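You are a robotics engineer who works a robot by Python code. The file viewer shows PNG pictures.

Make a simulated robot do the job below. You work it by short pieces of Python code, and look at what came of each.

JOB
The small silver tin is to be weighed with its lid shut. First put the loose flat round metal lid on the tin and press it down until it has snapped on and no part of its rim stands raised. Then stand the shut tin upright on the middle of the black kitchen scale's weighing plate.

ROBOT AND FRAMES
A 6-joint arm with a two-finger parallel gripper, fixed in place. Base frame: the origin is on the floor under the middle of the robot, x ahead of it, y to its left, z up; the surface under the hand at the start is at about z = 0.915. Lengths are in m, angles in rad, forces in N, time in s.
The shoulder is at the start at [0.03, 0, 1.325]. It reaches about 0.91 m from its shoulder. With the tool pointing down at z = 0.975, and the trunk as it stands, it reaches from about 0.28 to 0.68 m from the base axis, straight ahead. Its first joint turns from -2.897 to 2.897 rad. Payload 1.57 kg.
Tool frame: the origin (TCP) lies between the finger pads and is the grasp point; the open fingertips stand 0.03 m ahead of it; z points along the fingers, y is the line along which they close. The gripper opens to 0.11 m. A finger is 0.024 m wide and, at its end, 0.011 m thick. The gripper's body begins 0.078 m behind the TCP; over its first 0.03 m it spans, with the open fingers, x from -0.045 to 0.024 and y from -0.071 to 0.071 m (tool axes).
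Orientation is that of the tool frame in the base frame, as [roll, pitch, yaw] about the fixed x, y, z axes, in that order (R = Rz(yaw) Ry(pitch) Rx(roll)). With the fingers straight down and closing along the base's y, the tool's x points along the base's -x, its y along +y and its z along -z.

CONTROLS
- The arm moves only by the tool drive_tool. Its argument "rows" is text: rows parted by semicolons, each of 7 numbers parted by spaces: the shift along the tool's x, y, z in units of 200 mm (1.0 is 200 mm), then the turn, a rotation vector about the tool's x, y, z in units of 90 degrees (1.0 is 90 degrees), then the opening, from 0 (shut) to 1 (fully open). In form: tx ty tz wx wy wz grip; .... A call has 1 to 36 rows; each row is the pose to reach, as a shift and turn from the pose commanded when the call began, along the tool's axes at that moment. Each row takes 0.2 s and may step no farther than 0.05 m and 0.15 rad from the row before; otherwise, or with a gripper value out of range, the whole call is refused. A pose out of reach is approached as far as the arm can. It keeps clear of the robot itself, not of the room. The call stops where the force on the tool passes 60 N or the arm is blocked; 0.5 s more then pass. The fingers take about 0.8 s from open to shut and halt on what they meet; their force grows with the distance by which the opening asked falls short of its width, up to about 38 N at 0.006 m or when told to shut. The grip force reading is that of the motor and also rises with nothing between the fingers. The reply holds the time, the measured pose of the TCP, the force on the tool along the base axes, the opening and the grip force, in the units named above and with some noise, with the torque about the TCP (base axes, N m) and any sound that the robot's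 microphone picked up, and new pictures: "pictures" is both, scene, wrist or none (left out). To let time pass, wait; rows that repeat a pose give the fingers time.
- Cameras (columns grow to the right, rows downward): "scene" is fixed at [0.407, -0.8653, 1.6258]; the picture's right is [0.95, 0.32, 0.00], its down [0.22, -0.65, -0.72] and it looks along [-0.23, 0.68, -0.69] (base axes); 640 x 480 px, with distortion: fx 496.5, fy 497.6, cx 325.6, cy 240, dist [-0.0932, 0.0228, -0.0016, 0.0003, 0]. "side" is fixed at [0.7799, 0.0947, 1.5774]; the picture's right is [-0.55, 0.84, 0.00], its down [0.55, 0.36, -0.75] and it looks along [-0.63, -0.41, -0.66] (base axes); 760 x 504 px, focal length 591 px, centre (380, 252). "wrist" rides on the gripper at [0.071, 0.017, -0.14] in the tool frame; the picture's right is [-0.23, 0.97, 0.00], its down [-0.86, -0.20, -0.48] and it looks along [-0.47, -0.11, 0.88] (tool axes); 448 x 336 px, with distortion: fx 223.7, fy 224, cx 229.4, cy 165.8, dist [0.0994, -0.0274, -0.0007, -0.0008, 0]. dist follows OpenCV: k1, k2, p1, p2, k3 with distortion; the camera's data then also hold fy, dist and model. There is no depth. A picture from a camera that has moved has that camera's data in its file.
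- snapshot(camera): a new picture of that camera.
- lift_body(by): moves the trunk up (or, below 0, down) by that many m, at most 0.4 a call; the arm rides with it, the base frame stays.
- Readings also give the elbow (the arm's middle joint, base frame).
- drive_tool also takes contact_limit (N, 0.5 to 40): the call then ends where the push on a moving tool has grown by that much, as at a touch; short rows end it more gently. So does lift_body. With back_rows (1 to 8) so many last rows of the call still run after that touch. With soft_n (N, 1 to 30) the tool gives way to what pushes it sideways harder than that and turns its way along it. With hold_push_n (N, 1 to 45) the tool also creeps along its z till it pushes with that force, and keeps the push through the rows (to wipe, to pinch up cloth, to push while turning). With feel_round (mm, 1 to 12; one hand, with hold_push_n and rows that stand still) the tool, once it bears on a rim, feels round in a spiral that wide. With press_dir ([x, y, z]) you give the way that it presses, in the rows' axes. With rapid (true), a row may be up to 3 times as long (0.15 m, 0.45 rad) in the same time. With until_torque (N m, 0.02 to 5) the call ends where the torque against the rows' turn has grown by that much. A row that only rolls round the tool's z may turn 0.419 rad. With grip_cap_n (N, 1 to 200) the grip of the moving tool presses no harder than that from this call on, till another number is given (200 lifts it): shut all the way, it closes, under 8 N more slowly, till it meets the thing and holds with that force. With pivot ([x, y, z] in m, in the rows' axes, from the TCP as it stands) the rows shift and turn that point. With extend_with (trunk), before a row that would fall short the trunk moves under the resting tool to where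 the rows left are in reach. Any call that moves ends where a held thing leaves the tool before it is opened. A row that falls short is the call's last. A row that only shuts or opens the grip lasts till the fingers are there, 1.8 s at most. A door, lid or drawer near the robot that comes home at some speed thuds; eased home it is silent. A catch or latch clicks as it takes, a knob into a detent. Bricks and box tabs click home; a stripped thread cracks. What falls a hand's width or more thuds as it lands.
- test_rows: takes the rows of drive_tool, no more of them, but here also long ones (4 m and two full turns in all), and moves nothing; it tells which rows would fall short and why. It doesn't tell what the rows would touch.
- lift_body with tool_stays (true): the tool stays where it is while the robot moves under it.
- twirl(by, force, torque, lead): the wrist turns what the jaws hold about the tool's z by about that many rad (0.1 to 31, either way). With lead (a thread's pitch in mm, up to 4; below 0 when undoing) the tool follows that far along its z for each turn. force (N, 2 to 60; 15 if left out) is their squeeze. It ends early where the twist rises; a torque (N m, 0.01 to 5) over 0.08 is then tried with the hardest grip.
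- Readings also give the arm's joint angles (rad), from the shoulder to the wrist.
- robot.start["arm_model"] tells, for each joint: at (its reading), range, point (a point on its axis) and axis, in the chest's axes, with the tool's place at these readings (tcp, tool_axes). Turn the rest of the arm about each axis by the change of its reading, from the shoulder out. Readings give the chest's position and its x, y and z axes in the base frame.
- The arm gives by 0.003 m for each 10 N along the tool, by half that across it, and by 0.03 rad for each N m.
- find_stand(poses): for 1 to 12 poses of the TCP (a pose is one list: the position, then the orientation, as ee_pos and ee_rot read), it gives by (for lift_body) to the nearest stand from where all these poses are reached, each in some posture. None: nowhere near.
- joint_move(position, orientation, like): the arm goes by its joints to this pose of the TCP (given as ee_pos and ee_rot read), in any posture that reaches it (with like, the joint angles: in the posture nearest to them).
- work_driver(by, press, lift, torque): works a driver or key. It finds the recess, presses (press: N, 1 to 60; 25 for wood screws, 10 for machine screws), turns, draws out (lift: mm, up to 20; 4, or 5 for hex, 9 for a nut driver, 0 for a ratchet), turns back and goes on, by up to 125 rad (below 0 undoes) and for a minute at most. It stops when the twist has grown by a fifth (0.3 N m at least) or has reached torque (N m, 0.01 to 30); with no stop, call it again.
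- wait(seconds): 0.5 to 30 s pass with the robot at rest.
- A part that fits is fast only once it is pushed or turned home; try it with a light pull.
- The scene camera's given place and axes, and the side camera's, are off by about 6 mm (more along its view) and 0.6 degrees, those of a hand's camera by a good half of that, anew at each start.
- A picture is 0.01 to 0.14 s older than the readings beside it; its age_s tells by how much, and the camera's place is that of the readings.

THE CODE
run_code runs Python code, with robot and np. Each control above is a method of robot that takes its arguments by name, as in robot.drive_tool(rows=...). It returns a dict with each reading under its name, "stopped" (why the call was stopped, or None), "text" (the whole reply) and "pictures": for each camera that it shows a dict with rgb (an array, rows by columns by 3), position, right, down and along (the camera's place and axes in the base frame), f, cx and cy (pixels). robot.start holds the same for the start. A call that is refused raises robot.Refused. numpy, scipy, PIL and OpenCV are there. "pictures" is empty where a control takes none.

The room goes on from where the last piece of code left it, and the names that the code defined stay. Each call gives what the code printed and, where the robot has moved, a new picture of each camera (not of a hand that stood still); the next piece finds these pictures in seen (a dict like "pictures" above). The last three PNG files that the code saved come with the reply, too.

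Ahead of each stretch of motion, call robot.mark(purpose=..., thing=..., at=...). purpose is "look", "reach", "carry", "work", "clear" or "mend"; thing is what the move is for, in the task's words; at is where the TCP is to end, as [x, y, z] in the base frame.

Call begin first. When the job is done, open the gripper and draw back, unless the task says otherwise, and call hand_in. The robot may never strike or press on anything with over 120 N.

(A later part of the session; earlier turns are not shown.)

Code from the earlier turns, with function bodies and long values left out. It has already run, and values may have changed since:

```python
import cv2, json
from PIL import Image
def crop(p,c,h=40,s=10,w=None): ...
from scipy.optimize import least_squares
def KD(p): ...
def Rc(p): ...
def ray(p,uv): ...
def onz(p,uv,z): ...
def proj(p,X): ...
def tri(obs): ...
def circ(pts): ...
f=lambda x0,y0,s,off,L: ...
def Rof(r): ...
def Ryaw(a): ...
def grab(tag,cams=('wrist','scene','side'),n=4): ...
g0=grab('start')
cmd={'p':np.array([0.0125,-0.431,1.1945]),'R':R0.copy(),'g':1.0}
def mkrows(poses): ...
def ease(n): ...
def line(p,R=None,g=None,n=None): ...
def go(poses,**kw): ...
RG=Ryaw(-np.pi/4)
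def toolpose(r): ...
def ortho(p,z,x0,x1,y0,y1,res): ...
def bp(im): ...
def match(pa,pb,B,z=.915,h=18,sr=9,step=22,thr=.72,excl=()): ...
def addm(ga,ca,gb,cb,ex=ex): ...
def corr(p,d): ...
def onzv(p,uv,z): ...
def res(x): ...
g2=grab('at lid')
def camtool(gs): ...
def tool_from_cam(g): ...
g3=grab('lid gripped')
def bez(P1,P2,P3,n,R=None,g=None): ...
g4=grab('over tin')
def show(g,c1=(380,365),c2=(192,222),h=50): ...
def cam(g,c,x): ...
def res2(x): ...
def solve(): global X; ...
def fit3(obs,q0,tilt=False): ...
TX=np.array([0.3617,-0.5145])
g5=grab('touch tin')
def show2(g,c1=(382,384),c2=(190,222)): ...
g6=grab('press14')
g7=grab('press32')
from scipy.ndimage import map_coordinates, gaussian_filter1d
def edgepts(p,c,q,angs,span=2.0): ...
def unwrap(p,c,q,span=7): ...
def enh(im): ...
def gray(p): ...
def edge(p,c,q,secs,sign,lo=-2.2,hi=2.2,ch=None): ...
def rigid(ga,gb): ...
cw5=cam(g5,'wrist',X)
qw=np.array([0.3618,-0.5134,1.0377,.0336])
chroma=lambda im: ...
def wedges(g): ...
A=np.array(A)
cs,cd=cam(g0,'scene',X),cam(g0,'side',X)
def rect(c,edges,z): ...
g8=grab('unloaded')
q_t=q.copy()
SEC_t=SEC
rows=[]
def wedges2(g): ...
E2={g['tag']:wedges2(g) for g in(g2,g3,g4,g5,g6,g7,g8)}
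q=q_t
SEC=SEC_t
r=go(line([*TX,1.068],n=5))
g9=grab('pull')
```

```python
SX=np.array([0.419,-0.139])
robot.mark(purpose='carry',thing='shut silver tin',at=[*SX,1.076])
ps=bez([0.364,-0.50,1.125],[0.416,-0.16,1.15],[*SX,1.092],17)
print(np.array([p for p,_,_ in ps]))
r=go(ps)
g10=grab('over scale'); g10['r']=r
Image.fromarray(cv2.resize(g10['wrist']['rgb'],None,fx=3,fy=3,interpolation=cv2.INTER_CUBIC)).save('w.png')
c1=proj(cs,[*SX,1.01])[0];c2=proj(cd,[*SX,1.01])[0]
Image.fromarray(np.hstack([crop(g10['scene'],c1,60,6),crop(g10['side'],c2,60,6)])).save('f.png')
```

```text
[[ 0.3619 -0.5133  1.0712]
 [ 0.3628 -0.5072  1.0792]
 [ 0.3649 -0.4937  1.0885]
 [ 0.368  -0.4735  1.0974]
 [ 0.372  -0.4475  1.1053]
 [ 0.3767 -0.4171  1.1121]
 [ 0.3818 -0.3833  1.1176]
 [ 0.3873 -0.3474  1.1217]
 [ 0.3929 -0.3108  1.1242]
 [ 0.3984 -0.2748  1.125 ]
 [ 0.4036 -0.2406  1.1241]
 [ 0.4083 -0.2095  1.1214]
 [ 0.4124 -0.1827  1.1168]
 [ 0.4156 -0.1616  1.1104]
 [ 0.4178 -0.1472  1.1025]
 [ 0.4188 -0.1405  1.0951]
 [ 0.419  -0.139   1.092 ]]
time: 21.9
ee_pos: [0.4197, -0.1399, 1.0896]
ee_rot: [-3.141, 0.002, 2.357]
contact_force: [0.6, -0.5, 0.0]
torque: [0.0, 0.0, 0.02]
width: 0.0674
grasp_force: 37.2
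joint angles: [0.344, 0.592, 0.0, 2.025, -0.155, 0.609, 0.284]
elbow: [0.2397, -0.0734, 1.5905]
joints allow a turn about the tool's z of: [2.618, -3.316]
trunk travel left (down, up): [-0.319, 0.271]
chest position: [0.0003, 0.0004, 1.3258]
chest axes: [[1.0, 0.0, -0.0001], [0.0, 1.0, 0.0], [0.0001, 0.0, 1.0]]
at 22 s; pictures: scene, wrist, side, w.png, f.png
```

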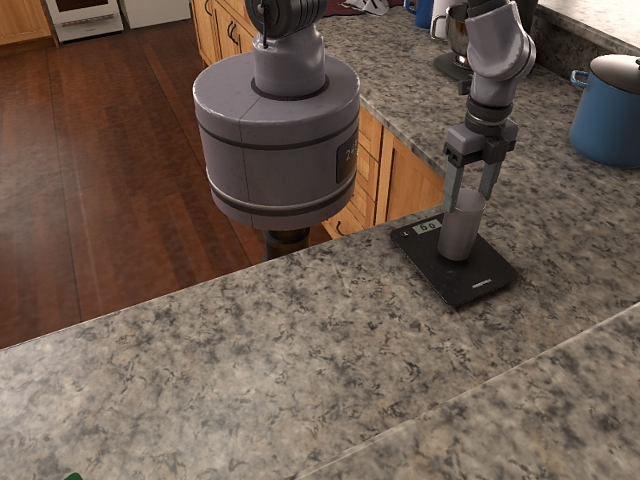

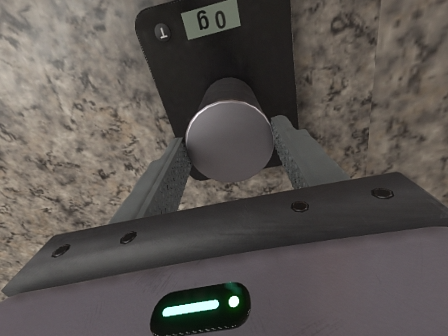

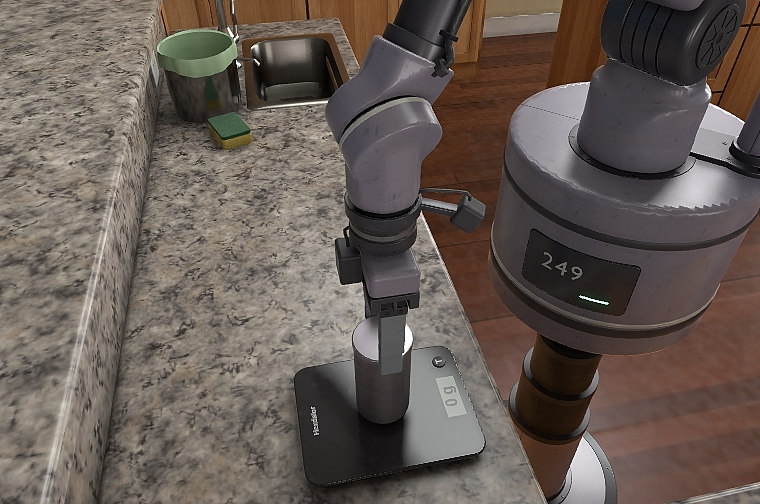

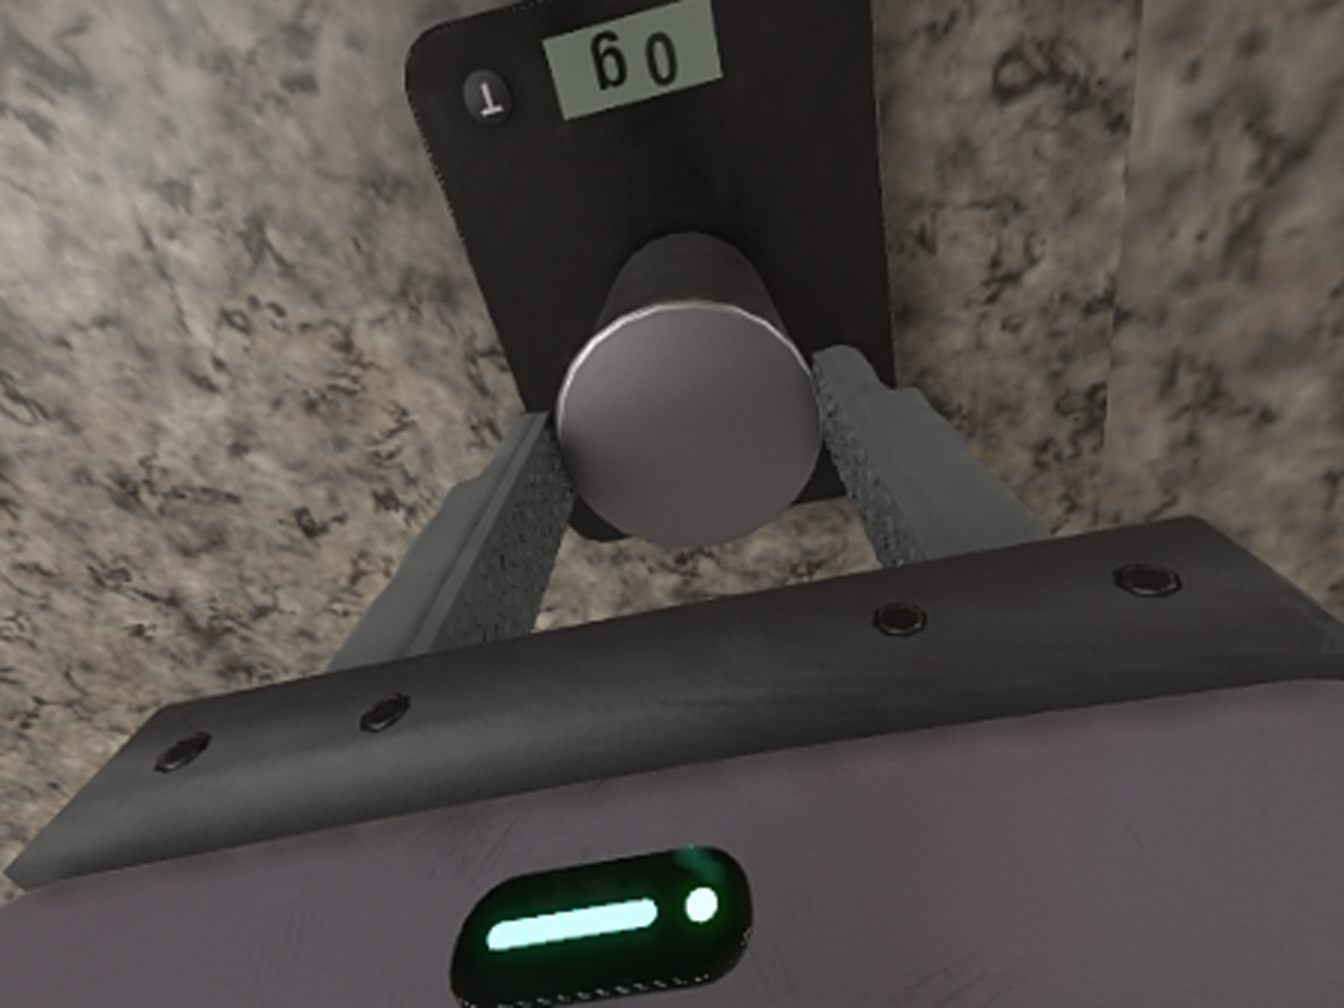

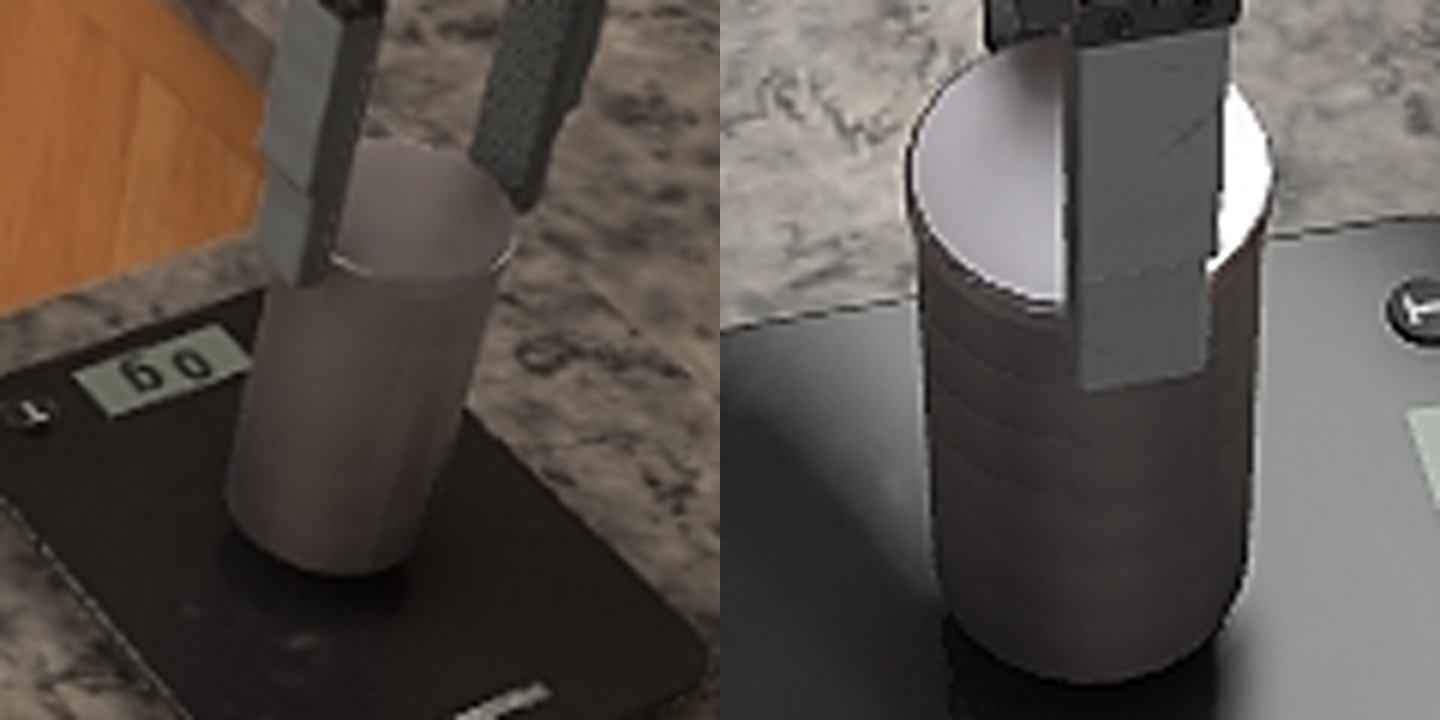

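```python
robot.mark(purpose='carry',thing='shut silver tin',at=[*SX,1.076])
zs=[1.0885,1.085,1.082]+list(np.arange(1.080,1.068,-.0012))
r=go([(np.r_[SX,z],RG,0) for z in zs],contact_limit=3)
if r['stopped']: cmd['p']=np.r_[SX,r['ee_pos'][2]]
g11=grab('on scale',n=2); g11['r']=r
Image.fromarray(np.hstack([crop(g11['scene'],c1,60,6),crop(g11['side'],c2+[0,10],60,6)])).save('f.png')
```

```text
time: 24.3
ee_pos: [0.4186, -0.1368, 1.0742]
ee_rot: [-3.141, 0.003, 2.357]
contact_force: [-0.4, 0.1, 0.0]
torque: [-0.02, -0.02, 0.02]
width: 0.0674
grasp_force: 37.0
joint angles: [0.342, 0.632, 0.0, 2.025, -0.143, 0.562, 0.298]
elbow: [0.2486, -0.0783, 1.5818]
joints allow a turn about the tool's z of: [2.618, -3.316]
trunk travel left (down, up): [-0.319, 0.271]
chest position: [0.0001, 0.0004, 1.3258]
chest axes: [[1.0, 0.0, 0.0], [0.0, 1.0, 0.0], [0.0, 0.0, 1.0]]
stopped in row 10: the force on the tool changed by as much as was asked; the commanded pose now lies on the row's line, as far along as the tool got
STOPPED stopped in row 10: the force on the tool changed by as much as was asked; the commanded pose now lies on the row's line, as far along as the tool got
at 24 s; pictures: scene, wrist, side, f.png
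```

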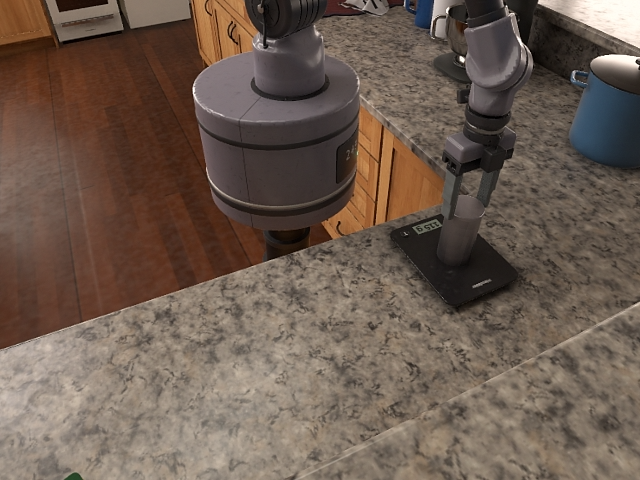

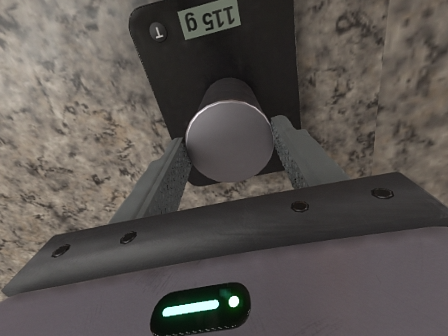

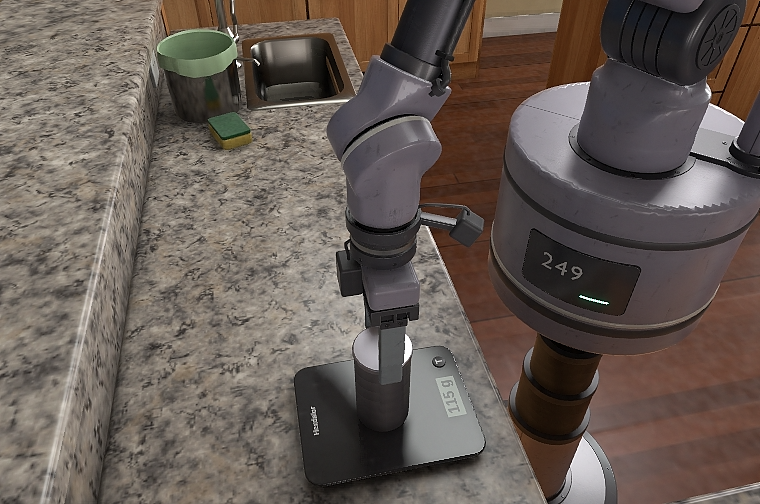

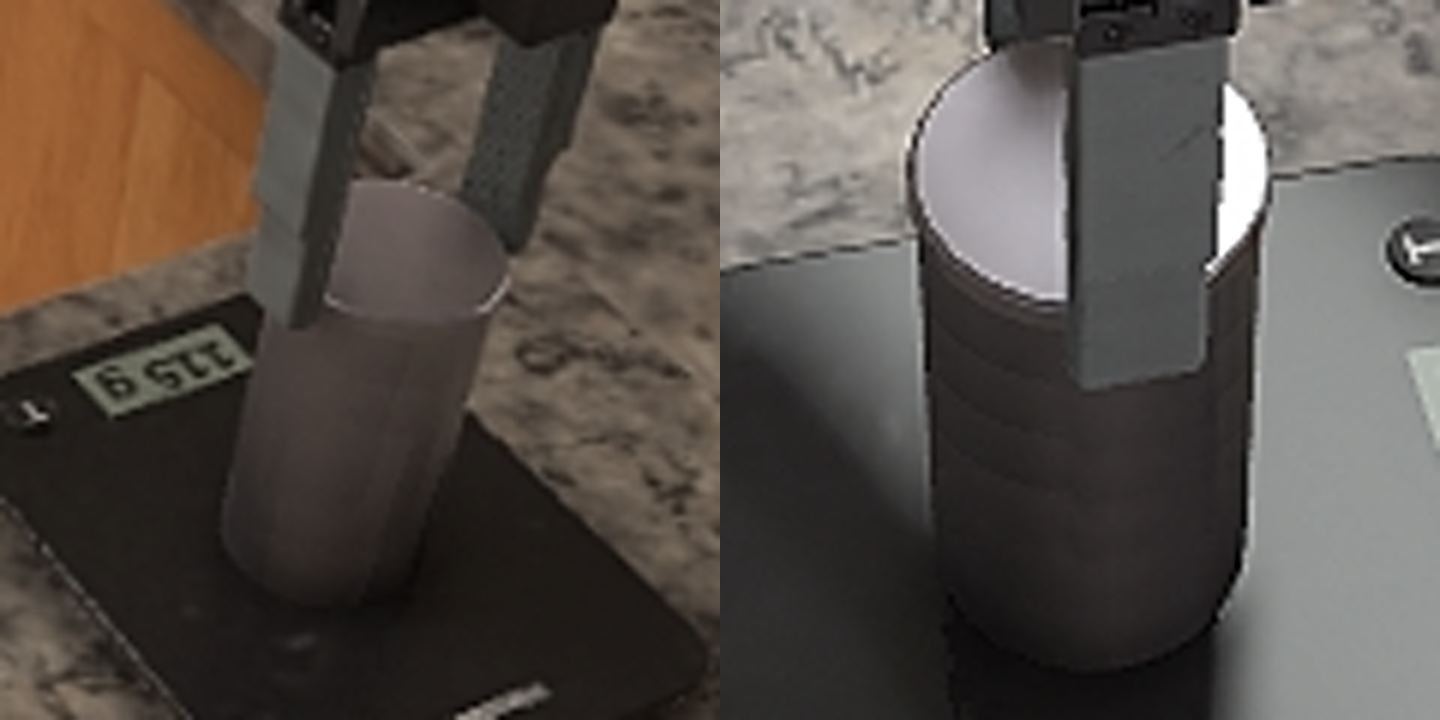

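```python
robot.mark(purpose='clear',thing='shut silver tin',at=[*SX,1.21])
p0=cmd['p'].copy(); cmd['g']=0.9
ps=[(p0,RG,0.9)]+line([*SX,1.21],g=1.0,n=7)
r=go(ps)
g12=grab('end'); g12['r']=r
Image.fromarray(cv2.resize(g12['wrist']['rgb'],None,fx=3,fy=3,interpolation=cv2.INTER_CUBIC)).save('w.png')
Image.fromarray(np.hstack([crop(g12['scene'],(460,232),60,6),crop(g12['side'],(383,380),60,6)])).save('f.png')
```

```text
time: 26.8
ee_pos: [0.4173, -0.1382, 1.2091]
ee_rot: [3.14, 0.003, 2.357]
contact_force: [0.8, 0.6, -0.3]
torque: [-0.03, -0.04, -0.01]
width: 0.1079
grasp_force: 0.0
joint angles: [0.346, 0.346, 0.0, 1.951, -0.26, 0.983, 0.176]
elbow: [0.169, -0.0495, 1.6369]
joints allow a turn about the tool's z of: [2.793, -3.142]
trunk travel left (down, up): [-0.319, 0.271]
chest position: [-0.0001, 0.0005, 1.3258]
chest axes: [[1.0, 0.0, 0.0002], [0.0, 1.0, -0.0001], [-0.0002, 0.0001, 1.0]]
at 27 s; pictures: scene, wrist, side, w.png, f.png
```

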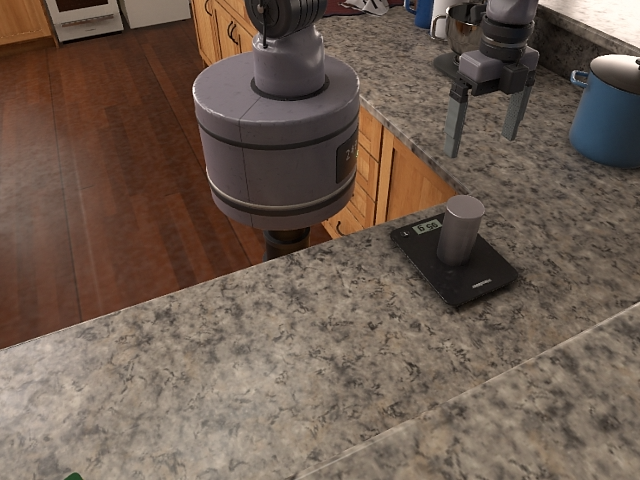

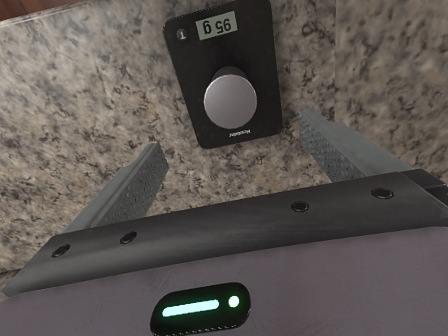

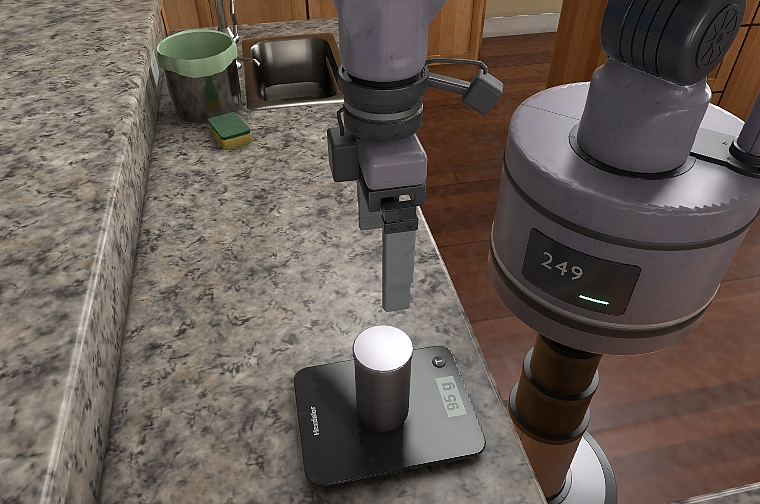

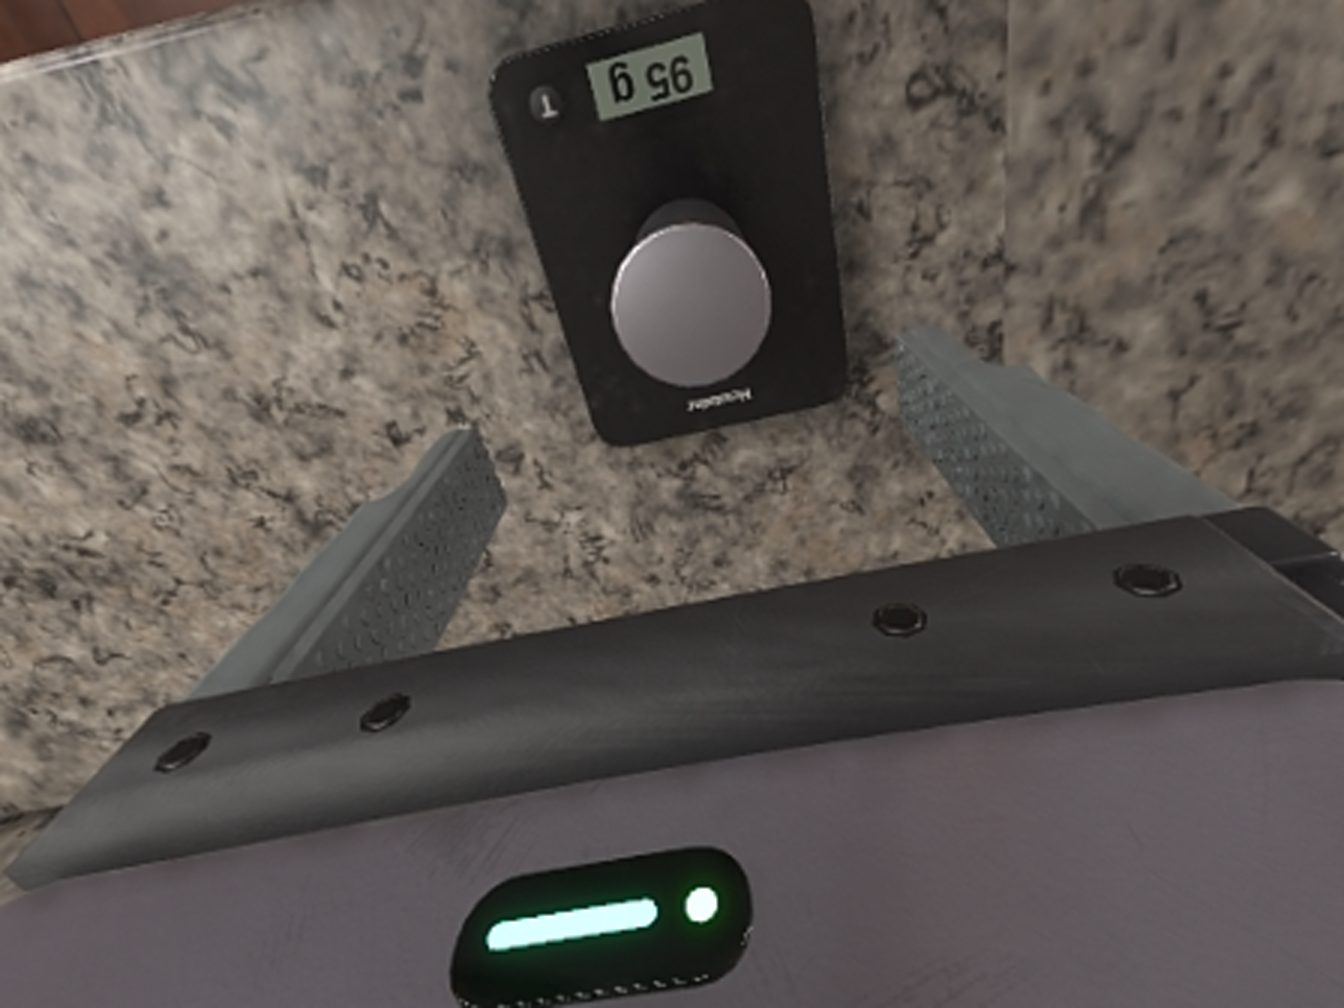

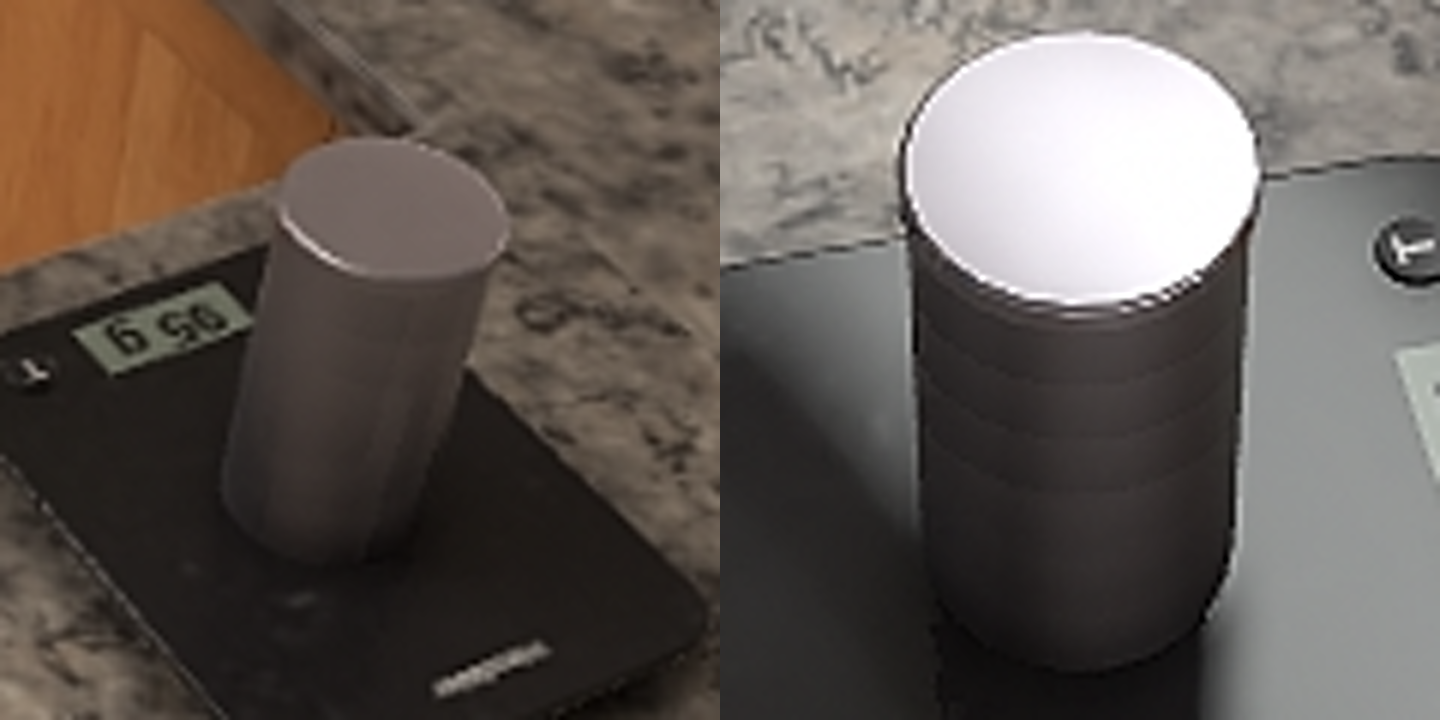

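```python
le_s=f(400,172,6,0,[(278,200),(305,155),(375,137),(450,152),(495,185),(511,228),(485,268),(410,282),(345,270),(298,240)])
le_d=f(323,320,6,720,[(900,170),(925,95),(990,48),(1080,30),(1175,52),(1238,105),(1262,172),(1240,240),(1175,295),(1080,315),(985,295),(925,245)])
x,e=fit3([(cs,le_s),(cd,le_d)],[*SX,1.054,.034],True);print(x,e)
C1=rect(cd,[f(265,254,3,750,e) for e in([(880,340),(1260,277)],[(1320,315),(1408,555)],[(1380,600),(930,692)],[(870,650),(838,385)])],.935)
print('offset from middle',x[:2]-C1.mean(0))
```

```text
[ 0.419  -0.1375  1.0538  0.0345 -0.0204 -0.0007] 0.00038
[[ 0.2802 -0.1165]
 [ 0.3995  0.0001]
 [ 0.5534 -0.1517]
 [ 0.4342 -0.2708]] [ 0.4168 -0.1347] [0.218  0.1668 0.2162 0.1684]
offset from middle [ 0.0021 -0.0028]
at 27 s; pictures: none, as the robot has not moved
```

```python
qe=np.array([0.419,-0.1375,1.0538,.0336])
def subpts(p,c,secs,sign,lo=-2.5,hi=2.5):
    im=gray(p);out=[]
    for u,n in edgepts(p,c,qe,np.radians(secs)):
        s=np.arange(-5,5,.05);U=u+s[:,None]*n
        d=gaussian_filter1d(map_coordinates(im,[U[:,1],U[:,0]],order=3),8,order=1)*sign;d[(s<lo)|(s>hi)]=-1e9
        out.append(u+s[d.argmax()]*n)
    return out
pd_=subpts(g12['side'],cd,np.arange(0,360,3),-1)
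cw12=corr(g12['wrist'],X[:6])
pw_=subpts(g12['wrist'],cw12,np.arange(0,360,3),-1)
def fit1(c,L):
    def fn(v):
        cc=np.array([v[0],v[1],1.0538]);n=np.array([v[3],v[4],1]);o=c['position'];d=onzv(c,L,0)-o
        return np.linalg.norm(o+d*(((cc-o)@n)/(d@n))[:,None]-cc,axis=1)-v[2]
    s=least_squares(fn,[*qe[:2],.033,0,0],loss='soft_l1',f_scale=.0003);return s.x,np.std(s.fun)
print('side',fit1(cd,pd_));print('wrist',fit1(cw12,pw_))
ims=[]
for cn,c,c0 in(('scene',cs,(465,210)),('side',cd,(383,352))):
    im=np.clip(crop(g12[cn],c0,38,10).astype(float)*(1.8 if cn=='scene' else 1.3),0,255).astype(np.uint8)
    a=np.radians(np.arange(0,360,6))
    for u in proj(c,qe[:3]+np.c_[np.cos(a),np.sin(a),0*a]*.0338): cv2.circle(im,tuple(np.round((u-np.array(c0)+38.5)*10).astype(int).tolist()),2,(0,255,0),-1)
    ims.append(im)
Image.fromarray(np.hstack(ims)).save('f.png')
```

```text
side (array([ 0.4179, -0.1375,  0.0331, -0.0158, -0.0086]), np.float64(0.0004272639410696014))
wrist (array([ 0.419 , -0.138 ,  0.0341,  0.033 , -0.0183]), np.float64(0.00014850416062877093))
at 27 s; pictures: f.png
```

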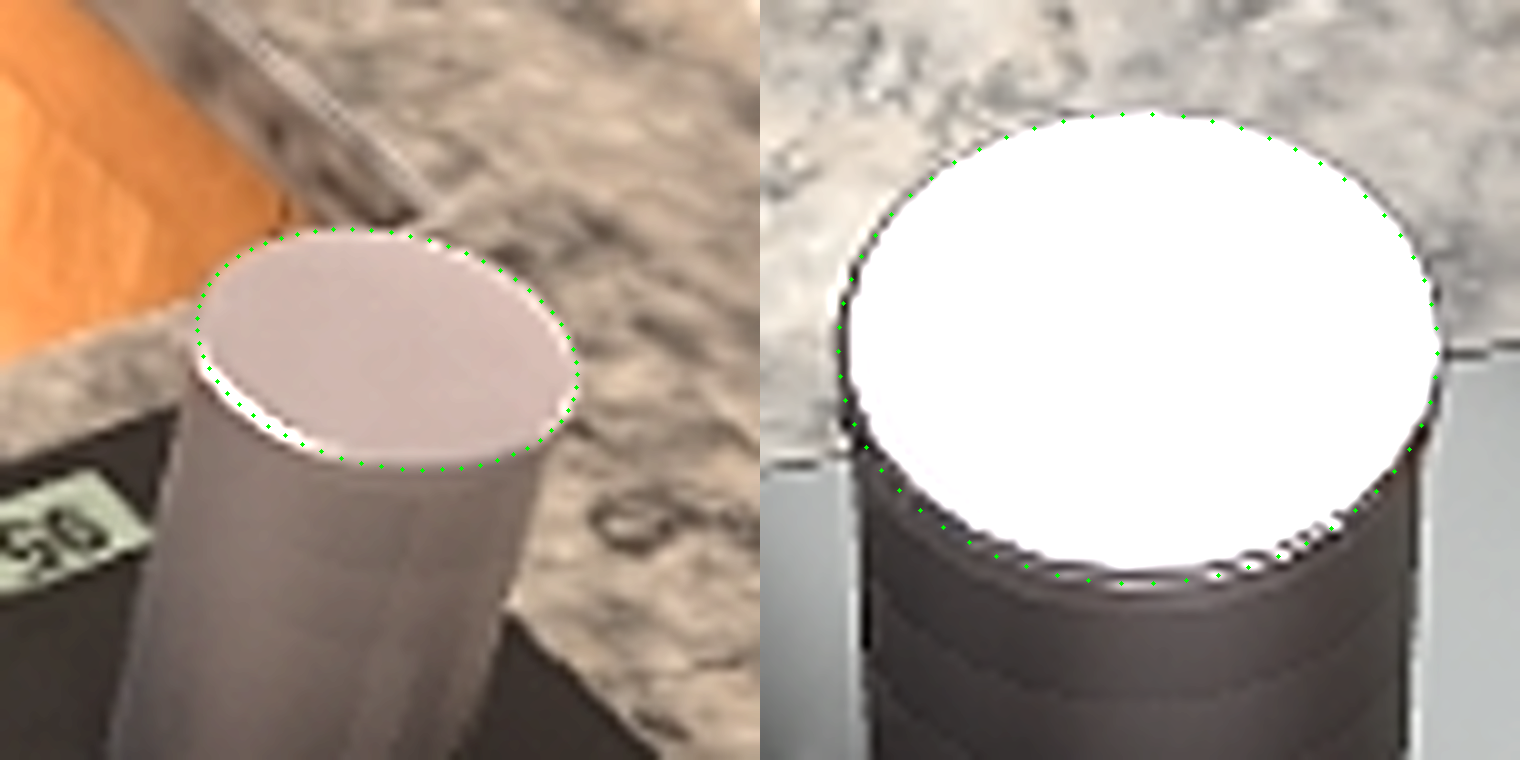

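Request:
hand_in()

```text
Handed in.
```

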